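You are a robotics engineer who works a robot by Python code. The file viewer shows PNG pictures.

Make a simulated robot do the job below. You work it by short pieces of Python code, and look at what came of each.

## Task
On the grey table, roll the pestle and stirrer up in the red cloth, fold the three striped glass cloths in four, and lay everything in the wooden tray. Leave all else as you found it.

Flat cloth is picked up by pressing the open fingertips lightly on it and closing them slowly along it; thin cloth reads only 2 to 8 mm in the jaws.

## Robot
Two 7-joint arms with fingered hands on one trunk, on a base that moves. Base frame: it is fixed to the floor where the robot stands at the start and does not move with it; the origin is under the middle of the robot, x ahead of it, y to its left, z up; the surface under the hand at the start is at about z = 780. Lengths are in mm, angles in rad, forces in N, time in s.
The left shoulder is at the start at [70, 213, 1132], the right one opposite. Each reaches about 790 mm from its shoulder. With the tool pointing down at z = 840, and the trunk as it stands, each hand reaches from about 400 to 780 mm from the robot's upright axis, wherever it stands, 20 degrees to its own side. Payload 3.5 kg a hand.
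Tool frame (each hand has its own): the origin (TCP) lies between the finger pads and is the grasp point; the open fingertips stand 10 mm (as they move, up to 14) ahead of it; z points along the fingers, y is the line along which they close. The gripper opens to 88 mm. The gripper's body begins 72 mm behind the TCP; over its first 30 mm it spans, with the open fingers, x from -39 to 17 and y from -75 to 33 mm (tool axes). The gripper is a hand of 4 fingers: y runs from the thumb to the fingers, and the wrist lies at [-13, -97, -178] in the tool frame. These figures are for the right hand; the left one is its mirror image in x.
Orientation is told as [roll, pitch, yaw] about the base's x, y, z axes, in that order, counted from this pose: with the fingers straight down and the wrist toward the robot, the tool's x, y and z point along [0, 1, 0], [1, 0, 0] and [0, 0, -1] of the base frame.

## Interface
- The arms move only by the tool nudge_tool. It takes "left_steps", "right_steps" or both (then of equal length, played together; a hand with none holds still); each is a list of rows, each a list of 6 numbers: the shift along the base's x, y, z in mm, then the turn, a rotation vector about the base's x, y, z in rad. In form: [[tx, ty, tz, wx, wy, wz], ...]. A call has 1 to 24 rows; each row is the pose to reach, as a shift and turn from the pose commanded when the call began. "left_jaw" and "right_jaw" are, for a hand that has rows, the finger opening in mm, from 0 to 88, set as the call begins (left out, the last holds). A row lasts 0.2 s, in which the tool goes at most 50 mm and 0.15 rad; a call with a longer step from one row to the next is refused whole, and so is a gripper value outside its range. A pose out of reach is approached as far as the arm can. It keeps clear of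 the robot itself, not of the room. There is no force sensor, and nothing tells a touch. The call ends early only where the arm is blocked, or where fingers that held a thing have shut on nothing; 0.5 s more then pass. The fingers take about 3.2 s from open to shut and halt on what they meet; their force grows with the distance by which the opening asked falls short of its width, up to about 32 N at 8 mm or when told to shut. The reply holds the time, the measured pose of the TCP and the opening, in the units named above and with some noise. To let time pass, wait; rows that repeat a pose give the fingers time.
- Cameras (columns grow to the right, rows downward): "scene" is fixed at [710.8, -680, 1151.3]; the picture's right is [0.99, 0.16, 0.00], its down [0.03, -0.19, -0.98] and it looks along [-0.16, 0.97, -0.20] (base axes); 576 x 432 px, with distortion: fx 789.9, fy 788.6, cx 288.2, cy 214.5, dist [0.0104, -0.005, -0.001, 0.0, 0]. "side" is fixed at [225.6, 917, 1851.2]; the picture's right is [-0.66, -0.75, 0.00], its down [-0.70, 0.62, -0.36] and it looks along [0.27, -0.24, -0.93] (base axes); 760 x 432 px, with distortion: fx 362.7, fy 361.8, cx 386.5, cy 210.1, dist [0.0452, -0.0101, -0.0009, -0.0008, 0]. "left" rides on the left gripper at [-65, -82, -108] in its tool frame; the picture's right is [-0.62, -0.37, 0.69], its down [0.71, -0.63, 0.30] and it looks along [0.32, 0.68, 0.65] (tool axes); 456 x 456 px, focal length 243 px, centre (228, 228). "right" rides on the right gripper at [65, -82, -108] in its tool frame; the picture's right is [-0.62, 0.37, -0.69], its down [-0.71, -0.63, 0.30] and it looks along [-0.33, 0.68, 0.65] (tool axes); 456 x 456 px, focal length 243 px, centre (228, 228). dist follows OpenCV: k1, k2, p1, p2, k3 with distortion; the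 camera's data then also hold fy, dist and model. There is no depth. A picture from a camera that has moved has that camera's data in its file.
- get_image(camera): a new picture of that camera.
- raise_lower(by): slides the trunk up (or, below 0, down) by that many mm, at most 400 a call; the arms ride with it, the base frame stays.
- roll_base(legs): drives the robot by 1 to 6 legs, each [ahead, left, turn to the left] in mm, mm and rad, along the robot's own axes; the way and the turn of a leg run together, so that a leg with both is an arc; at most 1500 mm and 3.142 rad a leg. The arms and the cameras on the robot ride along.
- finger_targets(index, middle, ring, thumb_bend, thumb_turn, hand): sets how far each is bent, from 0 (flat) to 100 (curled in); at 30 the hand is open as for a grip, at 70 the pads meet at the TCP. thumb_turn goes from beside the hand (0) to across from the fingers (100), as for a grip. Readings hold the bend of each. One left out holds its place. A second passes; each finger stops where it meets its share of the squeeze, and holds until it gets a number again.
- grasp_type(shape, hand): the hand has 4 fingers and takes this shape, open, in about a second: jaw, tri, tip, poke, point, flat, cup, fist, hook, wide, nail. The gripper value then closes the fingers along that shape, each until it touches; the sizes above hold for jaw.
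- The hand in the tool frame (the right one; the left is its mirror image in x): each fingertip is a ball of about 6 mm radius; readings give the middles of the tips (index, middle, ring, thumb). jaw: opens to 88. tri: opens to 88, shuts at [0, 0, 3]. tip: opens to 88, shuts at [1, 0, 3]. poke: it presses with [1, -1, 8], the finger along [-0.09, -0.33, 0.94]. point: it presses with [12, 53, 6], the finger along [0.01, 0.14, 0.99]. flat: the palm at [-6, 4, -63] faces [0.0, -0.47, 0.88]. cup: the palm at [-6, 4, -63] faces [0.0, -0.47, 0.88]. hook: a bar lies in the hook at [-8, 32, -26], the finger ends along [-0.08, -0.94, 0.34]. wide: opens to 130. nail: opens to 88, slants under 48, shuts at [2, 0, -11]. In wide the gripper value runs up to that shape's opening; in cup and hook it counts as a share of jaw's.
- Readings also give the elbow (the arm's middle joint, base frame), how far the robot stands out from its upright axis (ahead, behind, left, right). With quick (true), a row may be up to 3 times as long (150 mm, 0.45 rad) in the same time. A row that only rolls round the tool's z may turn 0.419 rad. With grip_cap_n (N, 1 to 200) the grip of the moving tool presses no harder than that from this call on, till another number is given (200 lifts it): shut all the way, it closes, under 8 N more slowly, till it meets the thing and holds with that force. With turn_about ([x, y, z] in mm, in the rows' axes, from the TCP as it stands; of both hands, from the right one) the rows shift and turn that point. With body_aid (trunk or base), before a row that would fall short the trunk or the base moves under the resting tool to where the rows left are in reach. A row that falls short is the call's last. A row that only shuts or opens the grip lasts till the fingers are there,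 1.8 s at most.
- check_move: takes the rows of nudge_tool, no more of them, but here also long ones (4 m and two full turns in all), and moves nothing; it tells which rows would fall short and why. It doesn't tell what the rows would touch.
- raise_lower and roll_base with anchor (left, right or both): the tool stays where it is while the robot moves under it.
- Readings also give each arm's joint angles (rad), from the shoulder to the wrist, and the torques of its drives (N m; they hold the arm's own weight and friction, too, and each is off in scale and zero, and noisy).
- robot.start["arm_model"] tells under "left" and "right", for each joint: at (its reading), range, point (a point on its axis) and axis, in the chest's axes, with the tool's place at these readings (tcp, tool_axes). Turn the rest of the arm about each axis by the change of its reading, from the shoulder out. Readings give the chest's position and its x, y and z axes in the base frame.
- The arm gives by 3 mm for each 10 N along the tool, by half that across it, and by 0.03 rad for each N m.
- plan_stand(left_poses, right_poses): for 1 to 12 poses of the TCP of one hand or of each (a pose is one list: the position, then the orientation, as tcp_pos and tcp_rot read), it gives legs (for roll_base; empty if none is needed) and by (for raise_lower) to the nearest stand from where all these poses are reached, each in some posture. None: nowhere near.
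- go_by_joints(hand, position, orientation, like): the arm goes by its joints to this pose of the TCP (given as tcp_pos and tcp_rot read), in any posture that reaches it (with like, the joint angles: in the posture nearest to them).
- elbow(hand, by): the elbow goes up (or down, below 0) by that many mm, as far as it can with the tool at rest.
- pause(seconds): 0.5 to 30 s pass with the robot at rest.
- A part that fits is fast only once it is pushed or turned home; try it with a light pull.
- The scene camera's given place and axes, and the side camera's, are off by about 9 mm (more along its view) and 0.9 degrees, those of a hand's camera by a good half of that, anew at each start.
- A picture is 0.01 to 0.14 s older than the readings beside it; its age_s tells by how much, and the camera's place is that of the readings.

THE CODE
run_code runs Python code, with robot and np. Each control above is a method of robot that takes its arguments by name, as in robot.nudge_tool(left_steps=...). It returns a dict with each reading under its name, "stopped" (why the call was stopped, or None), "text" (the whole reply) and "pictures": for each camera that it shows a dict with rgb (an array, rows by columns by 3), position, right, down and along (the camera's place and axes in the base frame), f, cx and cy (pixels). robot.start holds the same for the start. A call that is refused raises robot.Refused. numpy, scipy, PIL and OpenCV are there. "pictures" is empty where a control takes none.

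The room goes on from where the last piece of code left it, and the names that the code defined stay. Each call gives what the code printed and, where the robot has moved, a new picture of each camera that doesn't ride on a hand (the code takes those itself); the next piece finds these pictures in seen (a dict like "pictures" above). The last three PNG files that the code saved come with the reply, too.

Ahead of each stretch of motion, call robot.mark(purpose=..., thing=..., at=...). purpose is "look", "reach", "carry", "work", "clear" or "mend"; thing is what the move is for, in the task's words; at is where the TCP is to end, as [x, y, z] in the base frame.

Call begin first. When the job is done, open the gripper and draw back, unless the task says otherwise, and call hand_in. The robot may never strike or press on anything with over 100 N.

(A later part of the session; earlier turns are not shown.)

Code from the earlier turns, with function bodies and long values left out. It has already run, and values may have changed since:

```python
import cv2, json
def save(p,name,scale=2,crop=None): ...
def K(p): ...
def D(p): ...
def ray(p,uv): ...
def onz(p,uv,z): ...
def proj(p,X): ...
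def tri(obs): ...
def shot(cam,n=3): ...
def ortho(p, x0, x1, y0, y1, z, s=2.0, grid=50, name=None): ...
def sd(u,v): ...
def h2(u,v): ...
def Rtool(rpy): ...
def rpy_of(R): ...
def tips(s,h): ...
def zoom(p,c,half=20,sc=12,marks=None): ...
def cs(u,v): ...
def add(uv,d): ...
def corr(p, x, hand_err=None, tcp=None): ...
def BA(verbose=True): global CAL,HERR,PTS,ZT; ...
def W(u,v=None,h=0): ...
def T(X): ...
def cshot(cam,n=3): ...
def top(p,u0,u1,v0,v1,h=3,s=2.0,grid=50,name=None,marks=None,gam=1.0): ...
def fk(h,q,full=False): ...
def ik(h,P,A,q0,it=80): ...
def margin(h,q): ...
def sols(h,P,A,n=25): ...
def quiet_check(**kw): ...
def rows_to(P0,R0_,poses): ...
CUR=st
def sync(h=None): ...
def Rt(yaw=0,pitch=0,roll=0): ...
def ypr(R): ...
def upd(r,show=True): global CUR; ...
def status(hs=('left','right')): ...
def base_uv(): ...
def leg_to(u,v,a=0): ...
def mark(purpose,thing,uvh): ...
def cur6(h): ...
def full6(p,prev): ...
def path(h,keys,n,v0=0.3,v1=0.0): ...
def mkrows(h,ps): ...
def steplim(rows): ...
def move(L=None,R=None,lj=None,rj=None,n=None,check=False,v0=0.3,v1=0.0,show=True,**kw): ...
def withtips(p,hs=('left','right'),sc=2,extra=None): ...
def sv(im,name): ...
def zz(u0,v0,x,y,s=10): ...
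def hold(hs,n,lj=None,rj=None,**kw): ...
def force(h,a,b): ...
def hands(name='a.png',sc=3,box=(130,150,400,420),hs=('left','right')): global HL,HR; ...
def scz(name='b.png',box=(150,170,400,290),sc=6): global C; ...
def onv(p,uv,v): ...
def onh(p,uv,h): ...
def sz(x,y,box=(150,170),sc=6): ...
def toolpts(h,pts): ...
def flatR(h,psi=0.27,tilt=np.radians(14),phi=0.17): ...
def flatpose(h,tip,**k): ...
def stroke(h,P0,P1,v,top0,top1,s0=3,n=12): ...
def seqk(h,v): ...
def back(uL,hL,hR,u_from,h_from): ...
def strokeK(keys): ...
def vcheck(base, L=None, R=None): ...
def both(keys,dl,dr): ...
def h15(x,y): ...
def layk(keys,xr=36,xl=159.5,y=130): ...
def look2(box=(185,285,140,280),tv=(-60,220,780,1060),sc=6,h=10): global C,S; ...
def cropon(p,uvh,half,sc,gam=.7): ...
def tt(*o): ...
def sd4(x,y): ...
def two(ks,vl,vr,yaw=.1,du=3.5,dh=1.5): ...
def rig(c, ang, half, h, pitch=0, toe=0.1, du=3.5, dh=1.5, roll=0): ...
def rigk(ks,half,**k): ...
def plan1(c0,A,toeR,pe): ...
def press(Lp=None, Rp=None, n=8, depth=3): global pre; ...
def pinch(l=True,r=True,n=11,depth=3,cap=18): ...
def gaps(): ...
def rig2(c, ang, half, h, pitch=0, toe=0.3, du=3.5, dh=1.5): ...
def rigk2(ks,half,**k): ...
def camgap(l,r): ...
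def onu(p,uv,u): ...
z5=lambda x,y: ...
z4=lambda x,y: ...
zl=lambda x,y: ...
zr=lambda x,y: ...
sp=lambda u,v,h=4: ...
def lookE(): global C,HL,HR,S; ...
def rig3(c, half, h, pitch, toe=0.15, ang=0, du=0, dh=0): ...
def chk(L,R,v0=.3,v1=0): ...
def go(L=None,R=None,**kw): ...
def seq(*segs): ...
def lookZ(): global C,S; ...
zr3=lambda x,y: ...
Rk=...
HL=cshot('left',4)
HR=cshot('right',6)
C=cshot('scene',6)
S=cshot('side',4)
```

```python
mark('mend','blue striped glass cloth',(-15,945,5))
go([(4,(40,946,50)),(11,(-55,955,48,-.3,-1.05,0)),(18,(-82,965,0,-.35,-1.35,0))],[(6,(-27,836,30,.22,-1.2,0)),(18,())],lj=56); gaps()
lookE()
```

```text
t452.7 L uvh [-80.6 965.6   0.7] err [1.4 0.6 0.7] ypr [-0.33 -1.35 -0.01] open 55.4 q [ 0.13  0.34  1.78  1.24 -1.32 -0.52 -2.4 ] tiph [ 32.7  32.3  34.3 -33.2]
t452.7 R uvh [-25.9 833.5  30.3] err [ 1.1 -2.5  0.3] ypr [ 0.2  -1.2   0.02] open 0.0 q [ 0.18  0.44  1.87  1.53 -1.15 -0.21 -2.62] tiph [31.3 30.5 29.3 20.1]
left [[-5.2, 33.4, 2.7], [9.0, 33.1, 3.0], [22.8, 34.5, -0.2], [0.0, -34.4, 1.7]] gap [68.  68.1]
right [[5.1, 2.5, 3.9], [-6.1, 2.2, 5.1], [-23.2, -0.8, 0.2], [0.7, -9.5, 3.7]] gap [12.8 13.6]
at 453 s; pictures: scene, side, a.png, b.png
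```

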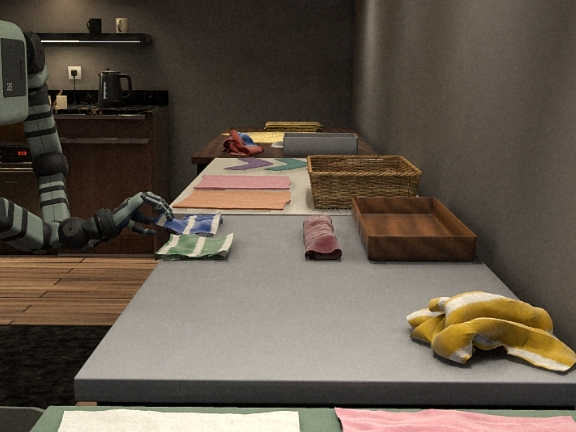

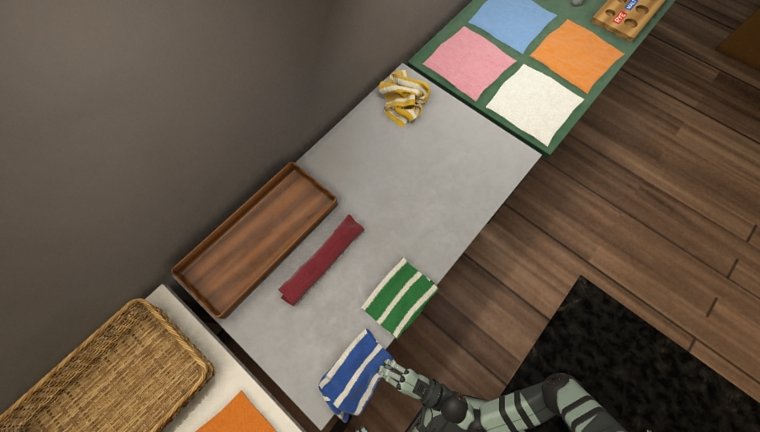

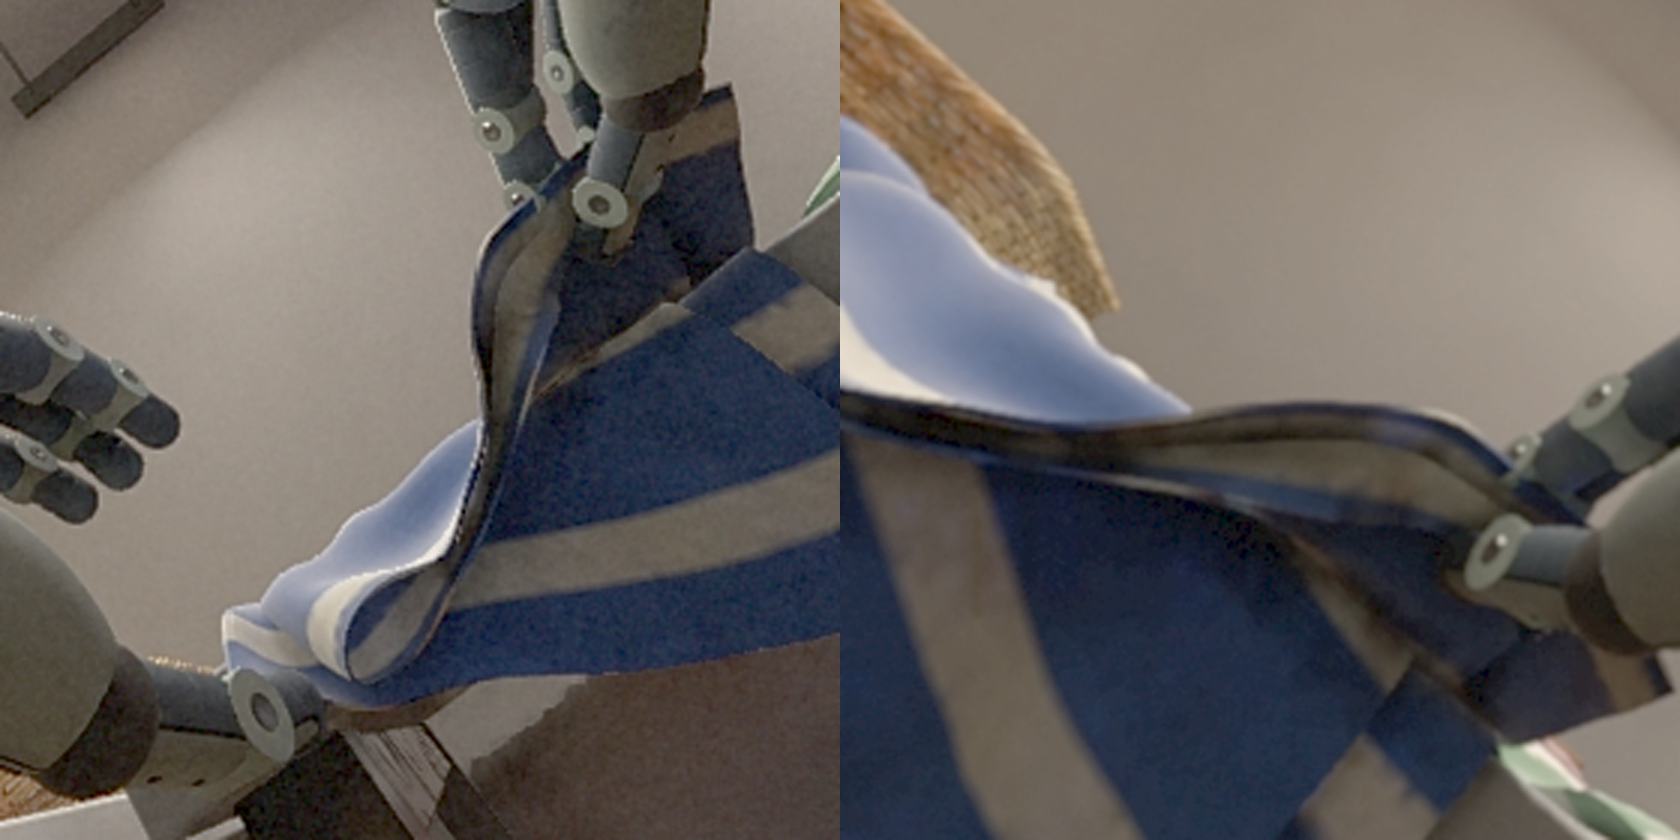

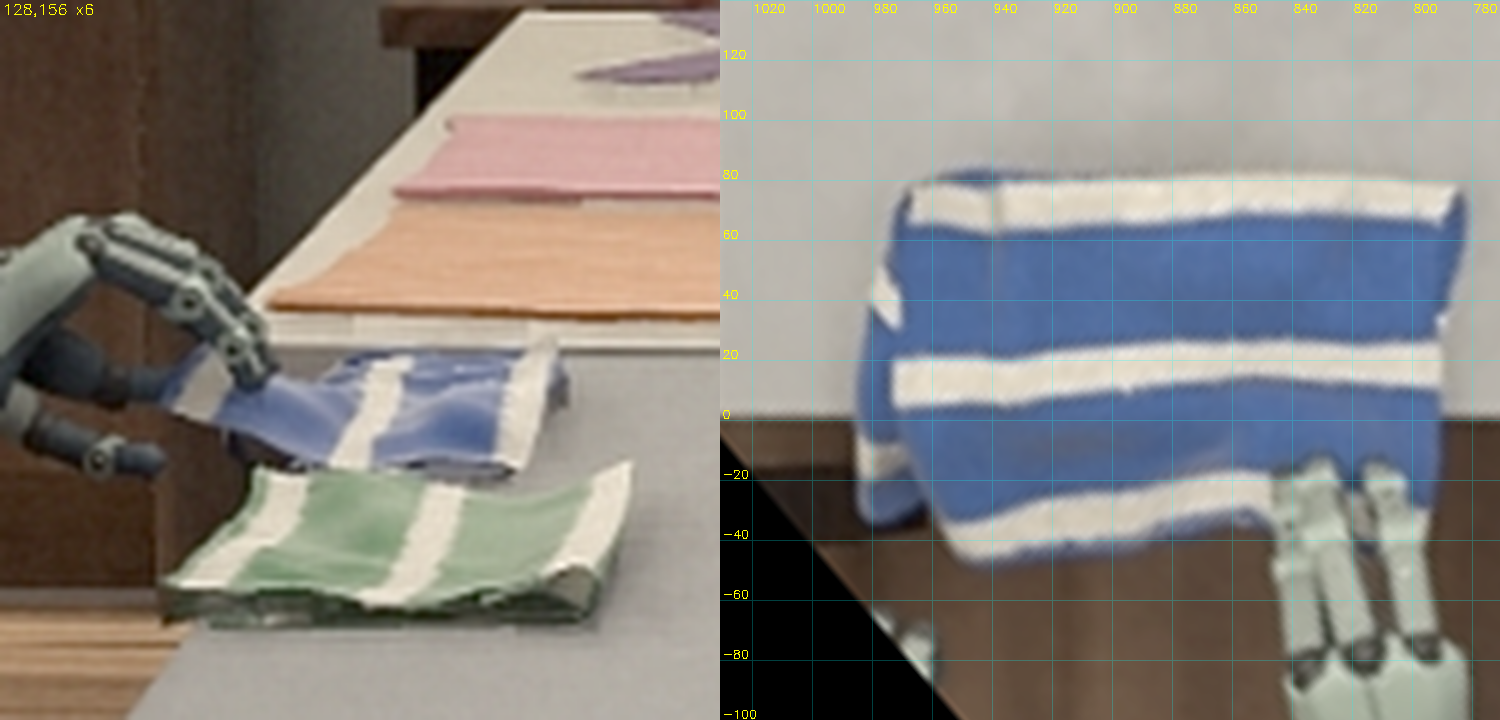

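```python
zl3=lambda x,y:(176+(x+.5)/3-.5,100+(y+.5)/3-.5)
print(tt((HL,zl3(350,672)),(S,sp(-46,952))))
for nm,xy in(('tube',(352,678)),('L2a',(410,665)),('L2b',(445,600)),('L2c',(490,490)),('L1a',(345,630)),('L1b',(440,555)),('L1c',(478,470)),('L3',(480,680)),('L3b',(600,672))):
    print(nm,[onu(HL,zl3(*xy),u) for u in(-48,-40,-30,-20)])
```

```text
(array([-47.2, 957.1, -30. ]), [0.0, 0.0])
tube [array([-48. , 957.5, -31.2]), array([-40. , 958. , -30.4]), array([-30. , 958.7, -29.3]), array([-20. , 959.3, -28.2])]
L2a [array([-48., 946., -36.]), array([-40. , 946. , -35.3]), array([-30. , 946. , -34.5]), array([-20. , 945.9, -33.7])]
L2b [array([-48. , 931.5, -30.1]), array([-40. , 930.8, -29.2]), array([-30., 930., -28.]), array([-20. , 929.1, -26.9])]
L2c [array([-48. , 908.1, -17.9]), array([-40. , 906.3, -16.4]), array([-30. , 904.1, -14.6]), array([-20. , 901.8, -12.8])]
L1a [array([-48. , 952.5, -22.8]), array([-40. , 952.8, -21.5]), array([-30. , 953.1, -19.9]), array([-20. , 953.5, -18.4])]
L1b [array([-48. , 925.9, -22.3]), array([-40. , 925. , -21.1]), array([-30. , 923.8, -19.5]), array([-20. , 922.6, -17.9])]
L1c [array([-48. , 906.8, -13. ]), array([-40. , 905. , -11.3]), array([-30. , 902.7,  -9.1]), array([-20. , 900.4,  -7. ])]
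L3 [array([-48. , 936.7, -45.8]), array([-40. , 936.3, -45.6]), array([-30. , 935.7, -45.4]), array([-20. , 935.2, -45.1])]
L3b [array([-48. , 917.9, -56.8]), array([-40. , 916.5, -57.1]), array([-30. , 914.9, -57.5]), array([-20. , 913.2, -57.9])]
at 453 s; pictures: none, as the robot has not moved
```

```python
Lk=[(6,(-62,930,-7,-.38,-1.35,0)),(10,(-22,924,-6)),(13,(-24,925,8)),(17,(-28,933,26)),(21,(-29,945,34))]
go(Lk,None); print(T(tips(CUR,'left')).round(1)); lookE()
```

```text
t457.2 L uvh [-28.  945.7  34.5] err [1.  0.7 0.5] ypr [-0.37 -1.35 -0.  ] open 55.4 q [ 0.26  0.35  1.79  1.32 -1.18 -0.41 -2.46] tiph [66.5 66.1 68.2  0.6]
[[-20.6 937.3  66.5]
 [-15.2 950.4  66.1]
 [-12.8 964.3  68.2]
 [-33.5 947.9   0.6]]
at 457 s; pictures: scene, side, a.png, b.png
```

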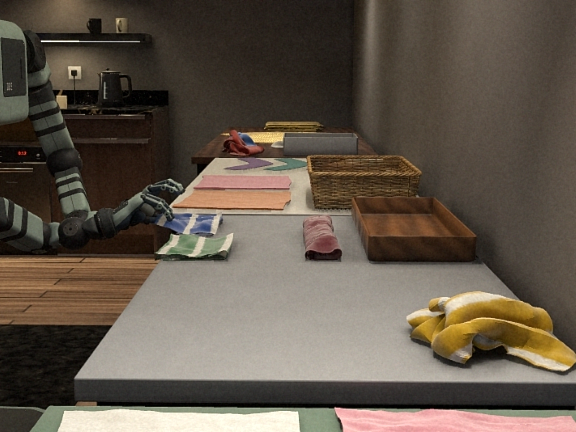

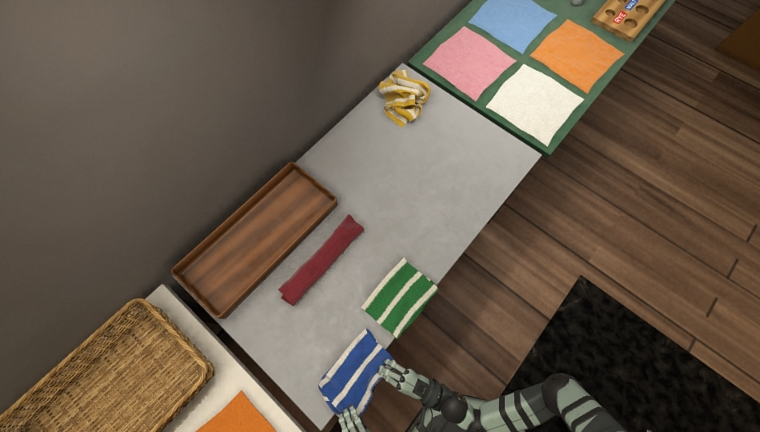

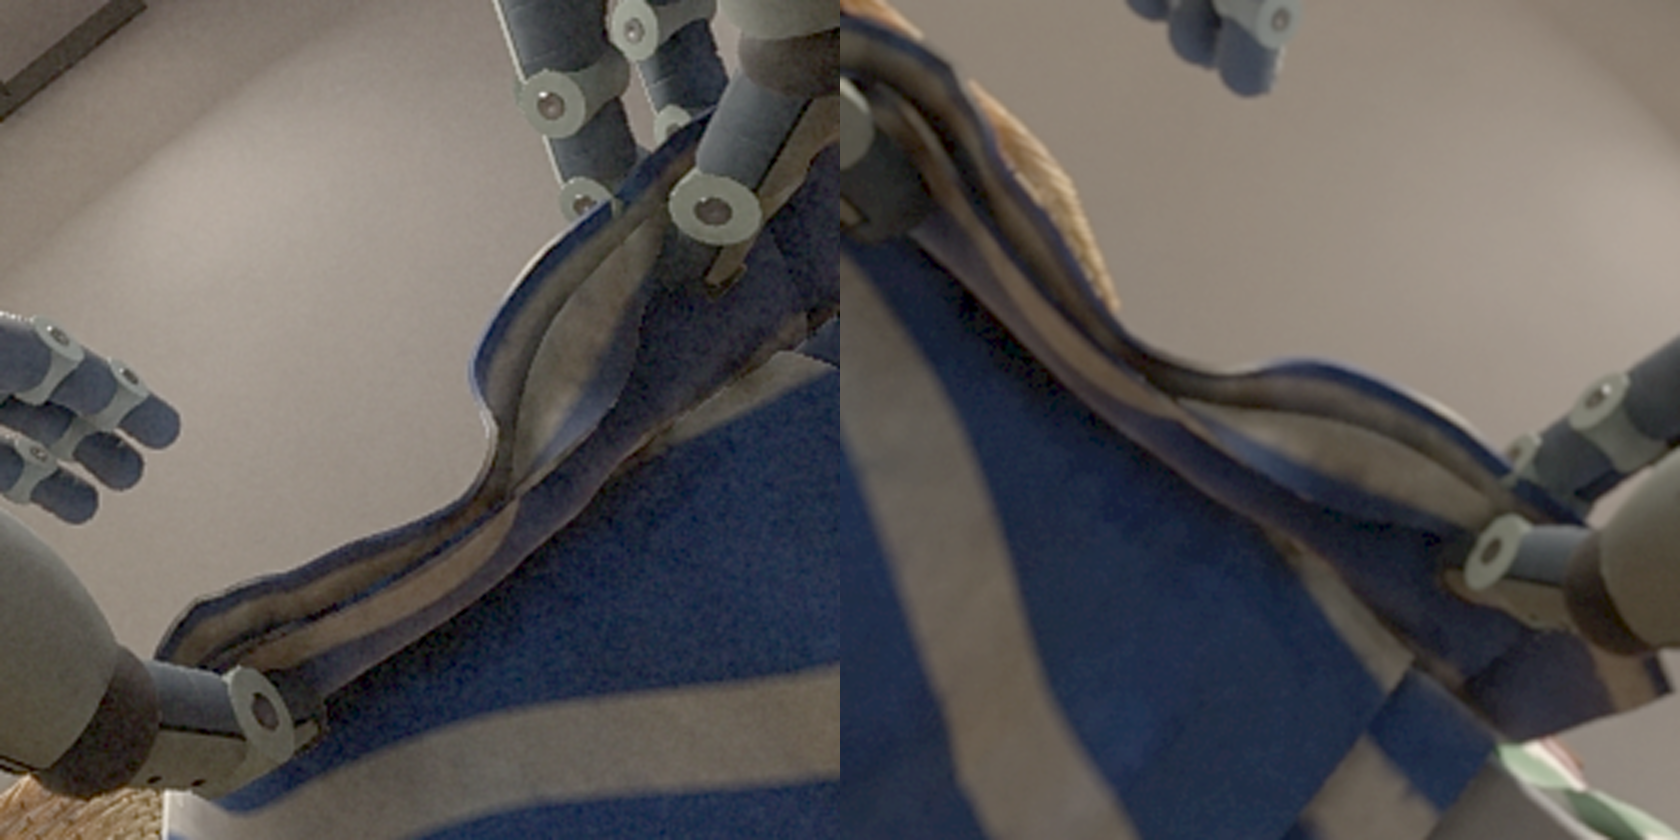

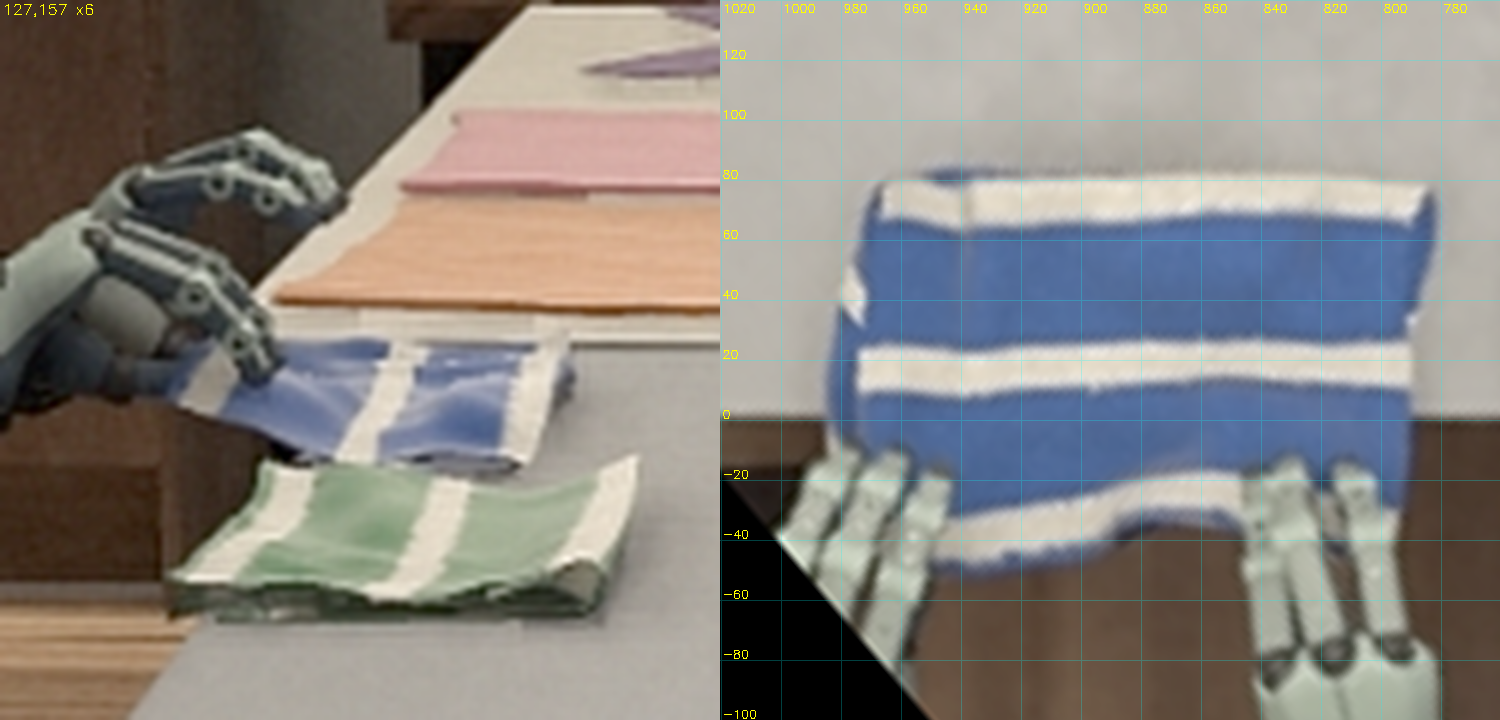

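```python
go([(3,(-25,953,29)),(10,(-29,955,12,-.28,-1.25,0)),(13,())],None,lj=0,grip_cap_n=15,v0=1); gaps(); lookE()
```

```text
t460.3 L uvh [-28.3 955.9  12.4] err [0.7 0.9 0.4] ypr [-0.27 -1.25 -0.01] open 0.0 q [ 0.23  0.34  1.79  1.33 -1.2  -0.3  -2.52] tiph [14.6 15.3 11.2  2.7]
left [[-4.6, 3.4, 3.4], [10.0, 4.3, 3.6], [22.7, -1.2, -0.1], [-0.2, -8.8, 4.3]] gap [13.  16.6]
right [[5.1, 2.5, 3.9], [-6.1, 2.2, 5.1], [-23.2, -0.8, 0.2], [0.7, -9.5, 3.7]] gap [12.8 13.6]
at 461 s; pictures: scene, side, a.png, b.png
```

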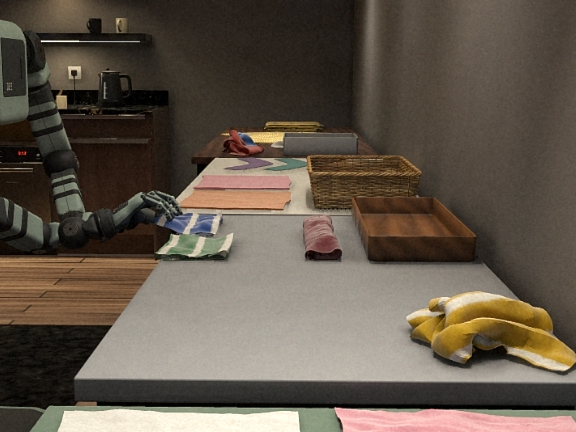

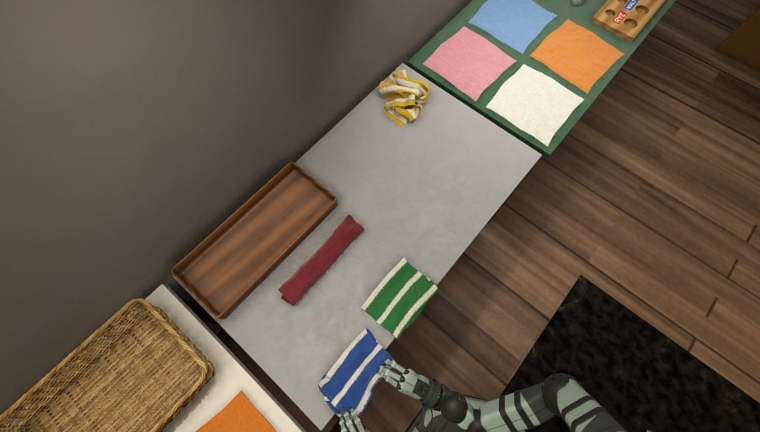

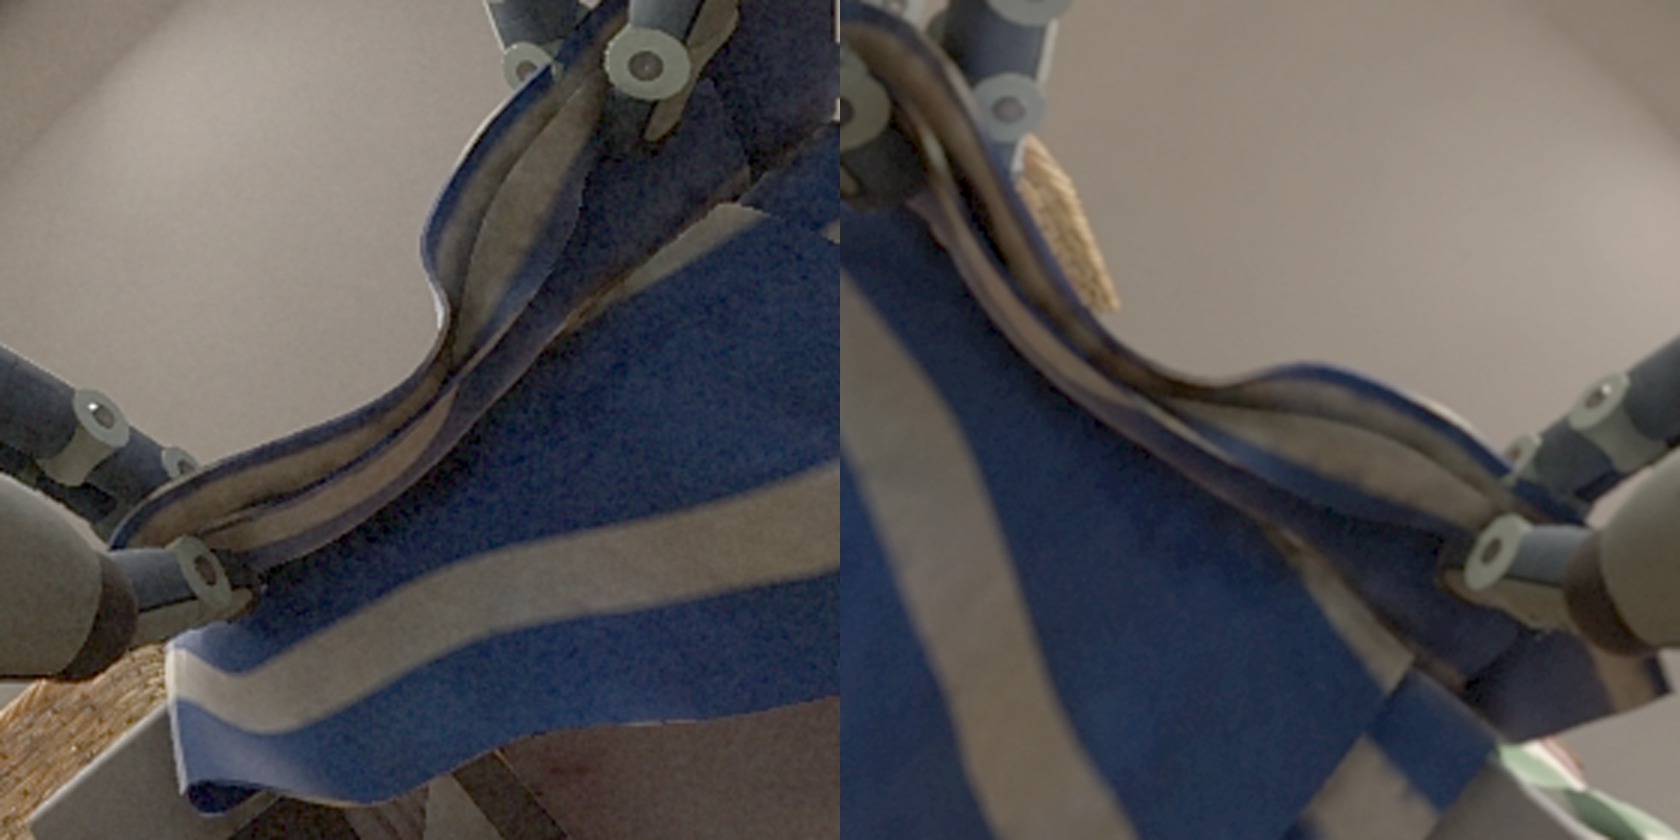

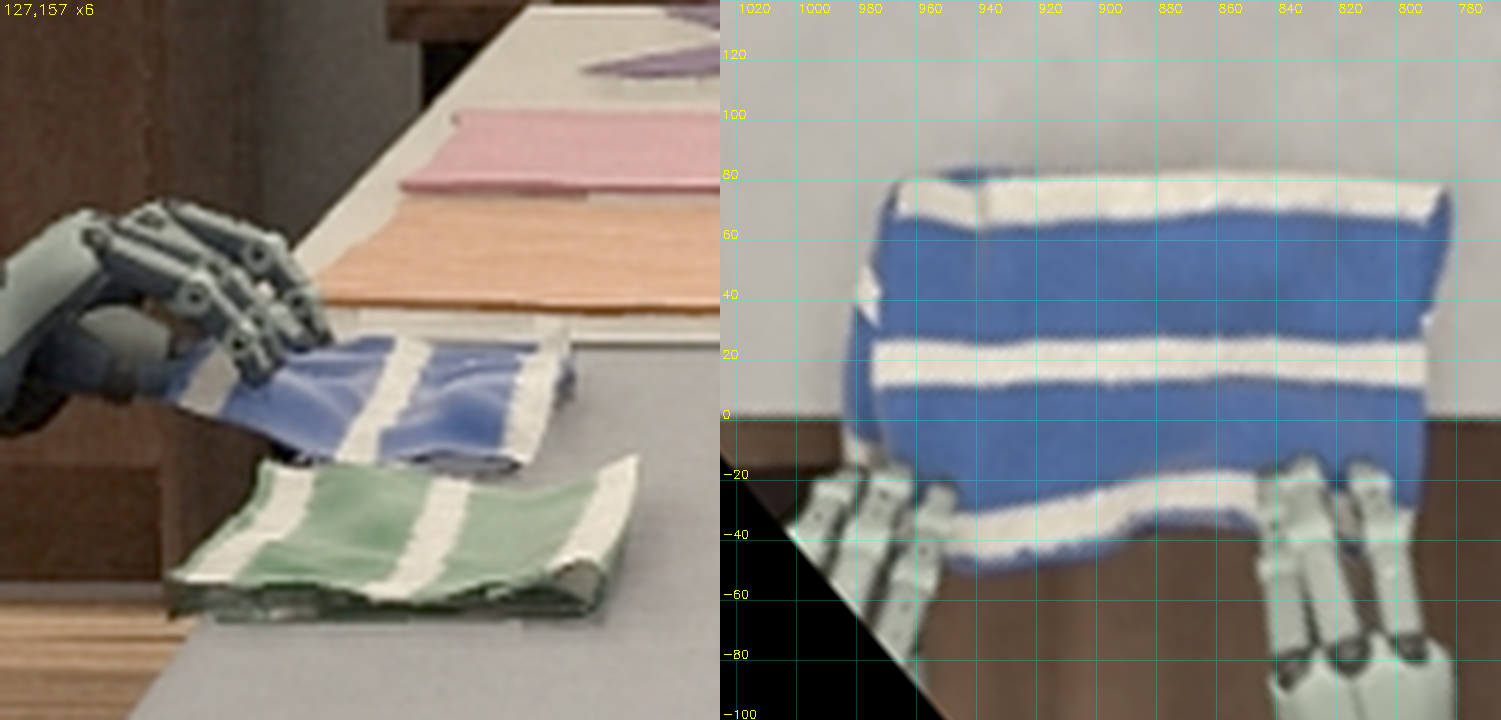

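```python
vc=893
s=rigk([(6,(-25,vc),0,70,-1.15),(14,(-28,vc),0,140,-1.08)],64,toe=.21,du=0,dh=1.5); print(camgap(s[0][-1][1],s[1][-1][1]))
mark('mend','blue striped glass cloth',(185,829,99))
go(*s); gaps()
C=cshot('scene',4); S=cshot('side',3); hands(sc=1.5,box=(0,0,456,456))
sv(np.hstack([cropon(C,(-10,880,70),60,7),cropon(S,(-10,880,100),60,7)]),'b.png')
```

```text
56.8
t463.6 L uvh [-26.1 957.9 141.9] err [1.9 0.9 0.4] ypr [-0.2  -1.09 -0.01] open 0.0 q [ 0.33  0.51  1.8   2.06 -1.16  0.24 -3.03] tiph [143.  143.7 140.8 133.6]
t463.6 R uvh [-26.  826.6 139. ] err [ 2.  -2.4  0.5] ypr [ 0.2  -1.08  0.01] open 0.0 q [ 0.27  0.63  1.87  2.11 -1.09  0.22 -2.95] tiph [139.4 138.5 138.1 128.9]
left [[-5.6, 3.2, 3.8], [8.7, 4.2, 4.0], [22.7, -1.2, -0.1], [-0.8, -7.4, 3.8]] gap [11.6 15. ]
right [[5.1, 2.5, 3.9], [-6.1, 2.2, 5.1], [-23.2, -0.8, 0.2], [0.7, -9.5, 3.7]] gap [12.8 13.6]
at 465 s; pictures: scene, side, a.png, b.png
```

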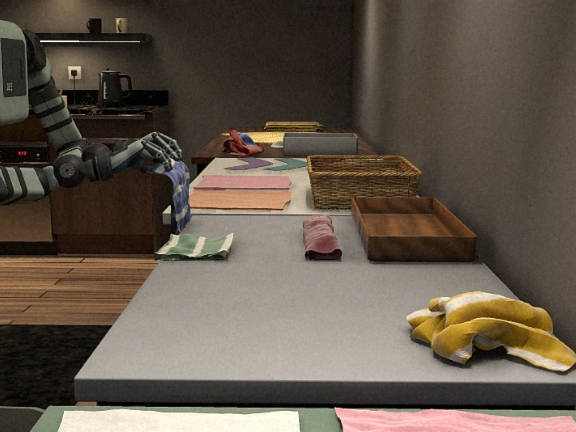

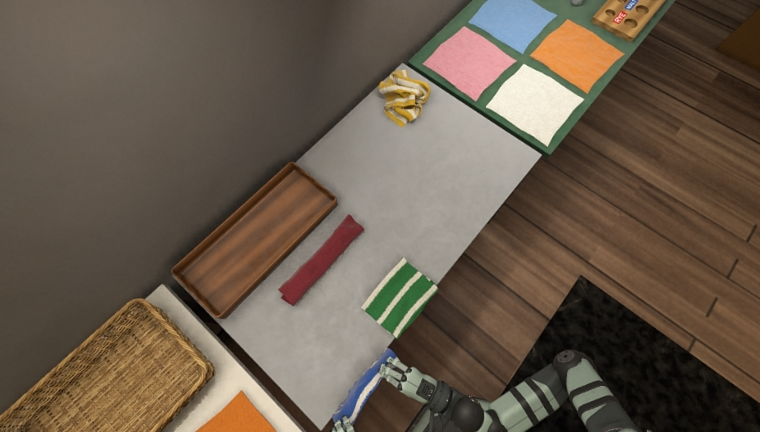

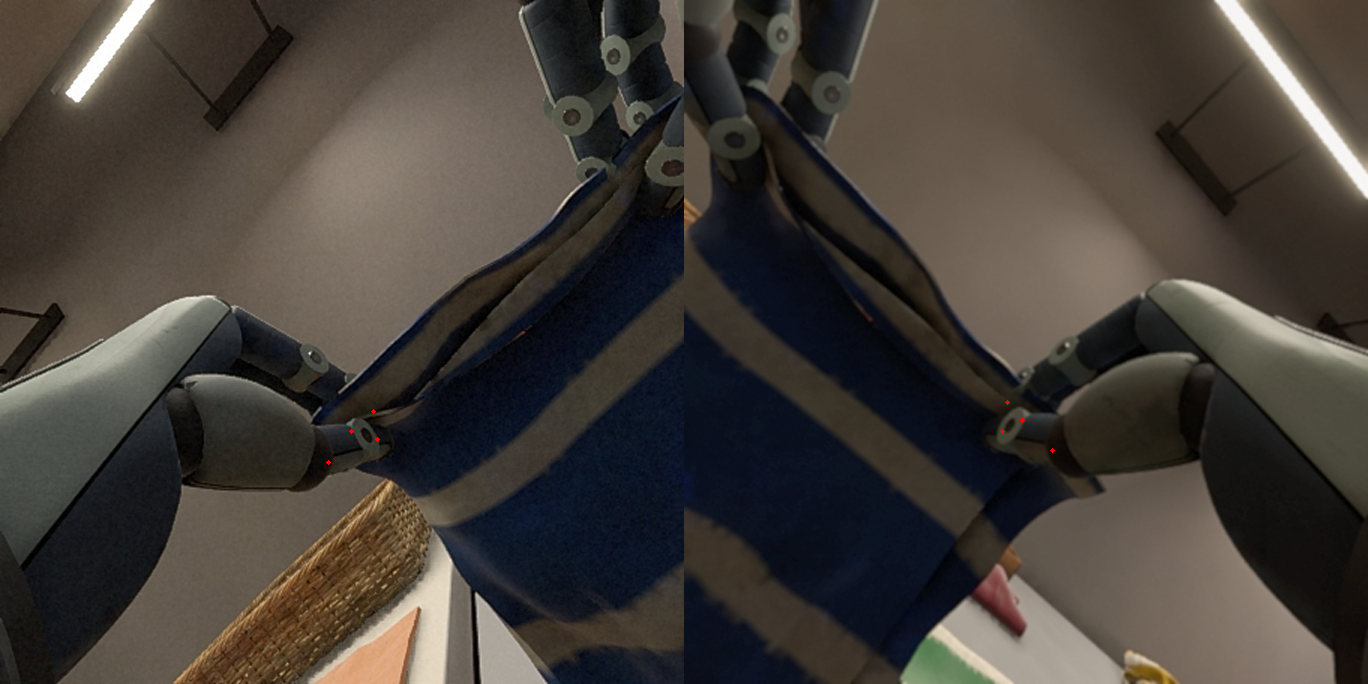

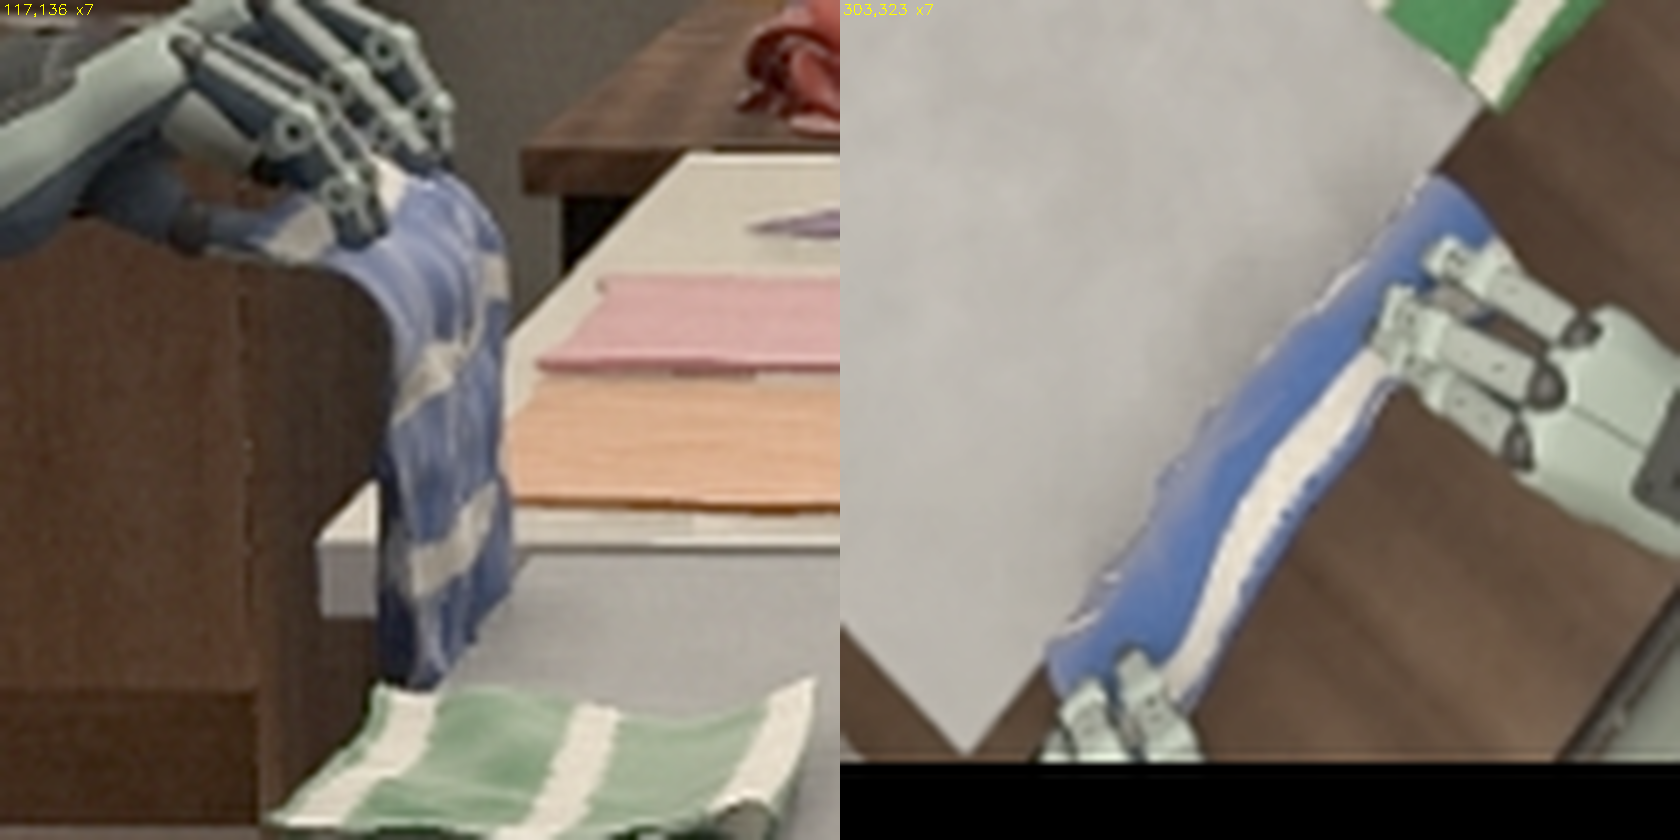

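```python
s=rigk([(8,(55,vc),0,120,-1.0),(18,(182,vc),0,99,-.9)],64,toe=.21,du=0,dh=1.5)
go(*s); gaps(); lookZ()
```

```text
t468.6 L uvh [182.6 957.6 100.4] err [ 0.6  0.6 -0.1] ypr [-0.21 -0.9   0.  ] open 0.0 q [ 0.72  0.32  2.01  1.3  -0.55  0.36 -2.42] tiph [100.5 101.2  99.5  92.2]
t468.6 R uvh [183.1 826.6  98. ] err [ 1.1 -2.4  0.5] ypr [ 0.2  -0.9   0.01] open 0.0 q [ 0.69  0.4   2.06  1.34 -0.51  0.32 -2.39] tiph [97.6 96.5 97.1 88.3]
left [[-5.6, 3.2, 3.8], [8.7, 4.2, 4.0], [22.7, -1.2, -0.1], [-0.8, -7.4, 3.8]] gap [11.6 15. ]
right [[5.1, 2.5, 3.9], [-6.1, 2.2, 5.1], [-23.2, -0.8, 0.2], [0.7, -9.5, 3.7]] gap [12.8 13.6]
at 469 s; pictures: scene, side, a.png, b.png
```

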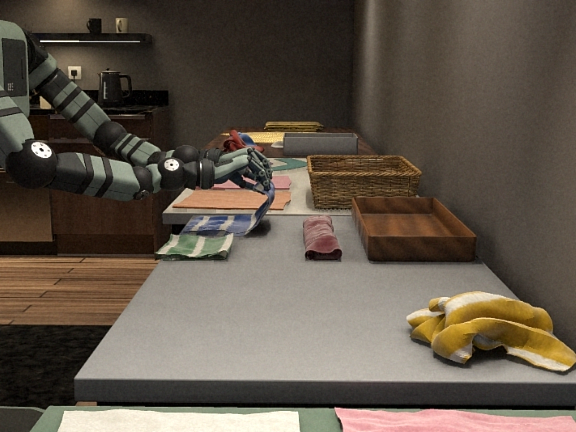

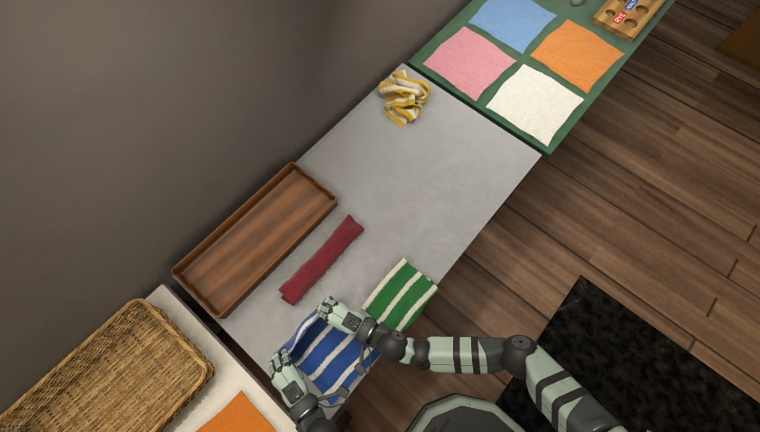

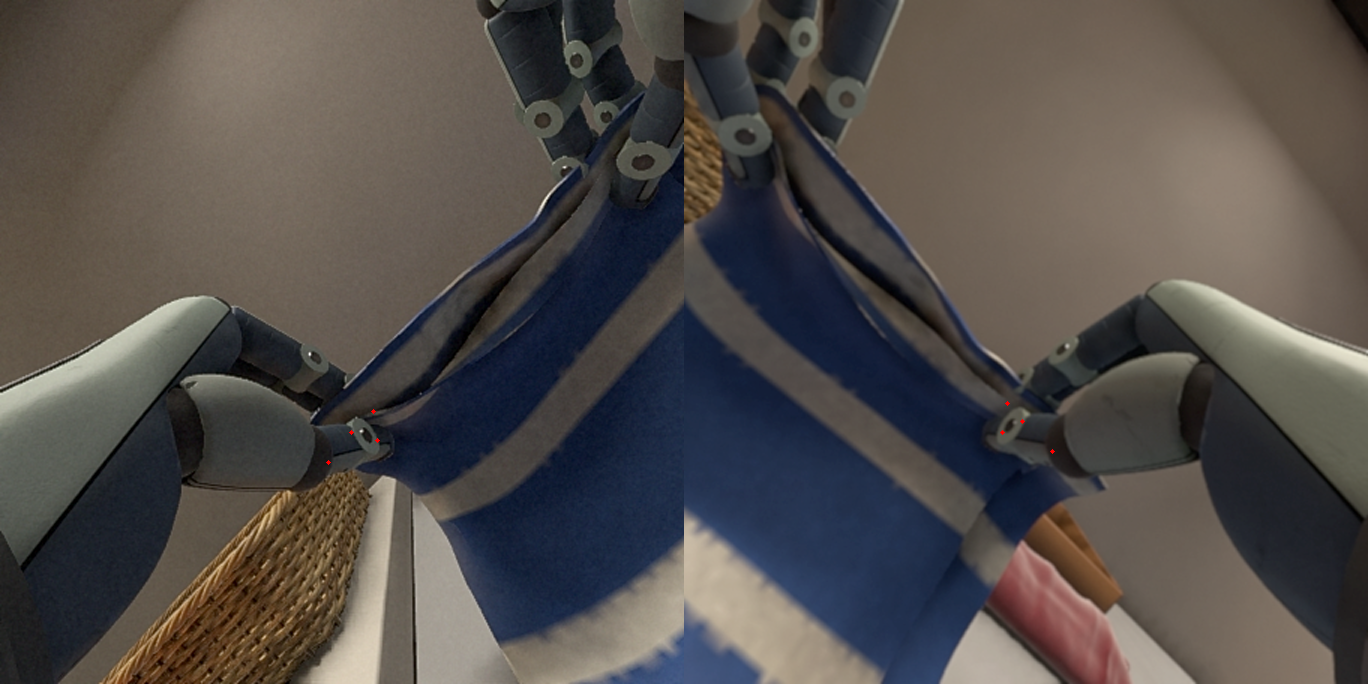

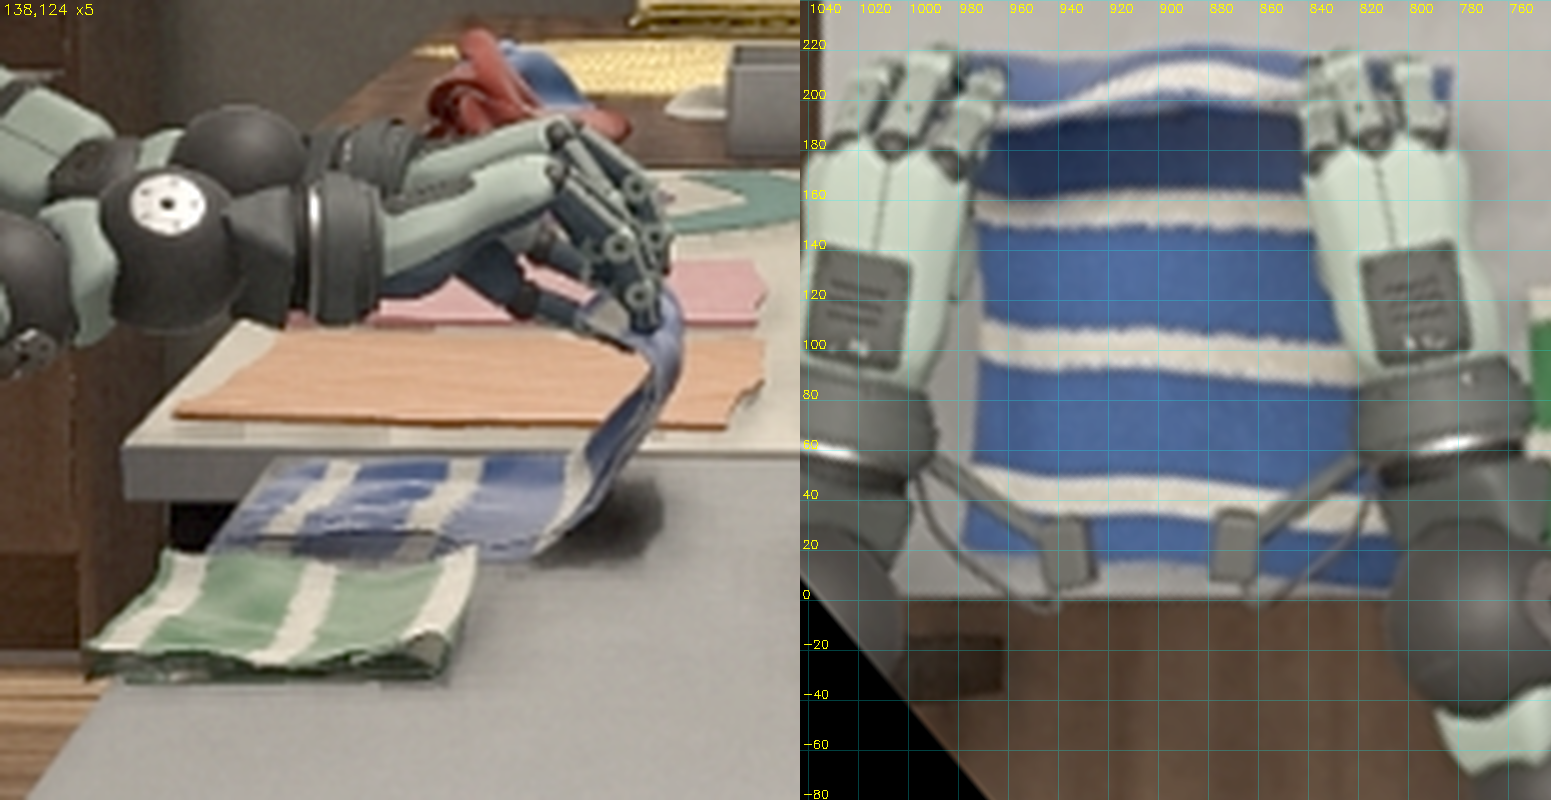

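```python
mark('mend','blue striped glass cloth',(41,829,24))
s=rigk([(6,(135,vc),-.03,95,-.92),(12,(82,vc),-.06,66,-.97),(19,(46,vc+1),-.08,25,-1.0)],64,toe=.21,du=0,dh=1.5)
go(*s); gaps(); lookZ()
```

```text
t473.5 L uvh [ 51.9 959.   26.9] err [0.8 1.2 0.4] ypr [-0.28 -1.   -0.  ] open 0.0 q [ 0.42  0.43  1.85  1.48 -0.88  0.11 -2.54] tiph [27.5 28.3 25.9 18.6]
t473.5 R uvh [ 41.9 827.8  23.8] err [ 1.  -2.4  0.3] ypr [ 0.12 -1.    0.01] open 0.0 q [ 0.34  0.42  1.89  1.52 -1.02  0.14 -2.62] tiph [23.8 22.8 22.9 13.8]
left [[-5.6, 3.2, 3.8], [8.7, 4.2, 4.0], [22.7, -1.2, -0.1], [-0.8, -7.4, 3.8]] gap [11.6 15. ]
right [[5.1, 2.5, 3.9], [-6.1, 2.2, 5.1], [-23.2, -0.8, 0.2], [0.7, -9.5, 3.7]] gap [12.8 13.6]
at 474 s; pictures: scene, side, a.png, b.png
```

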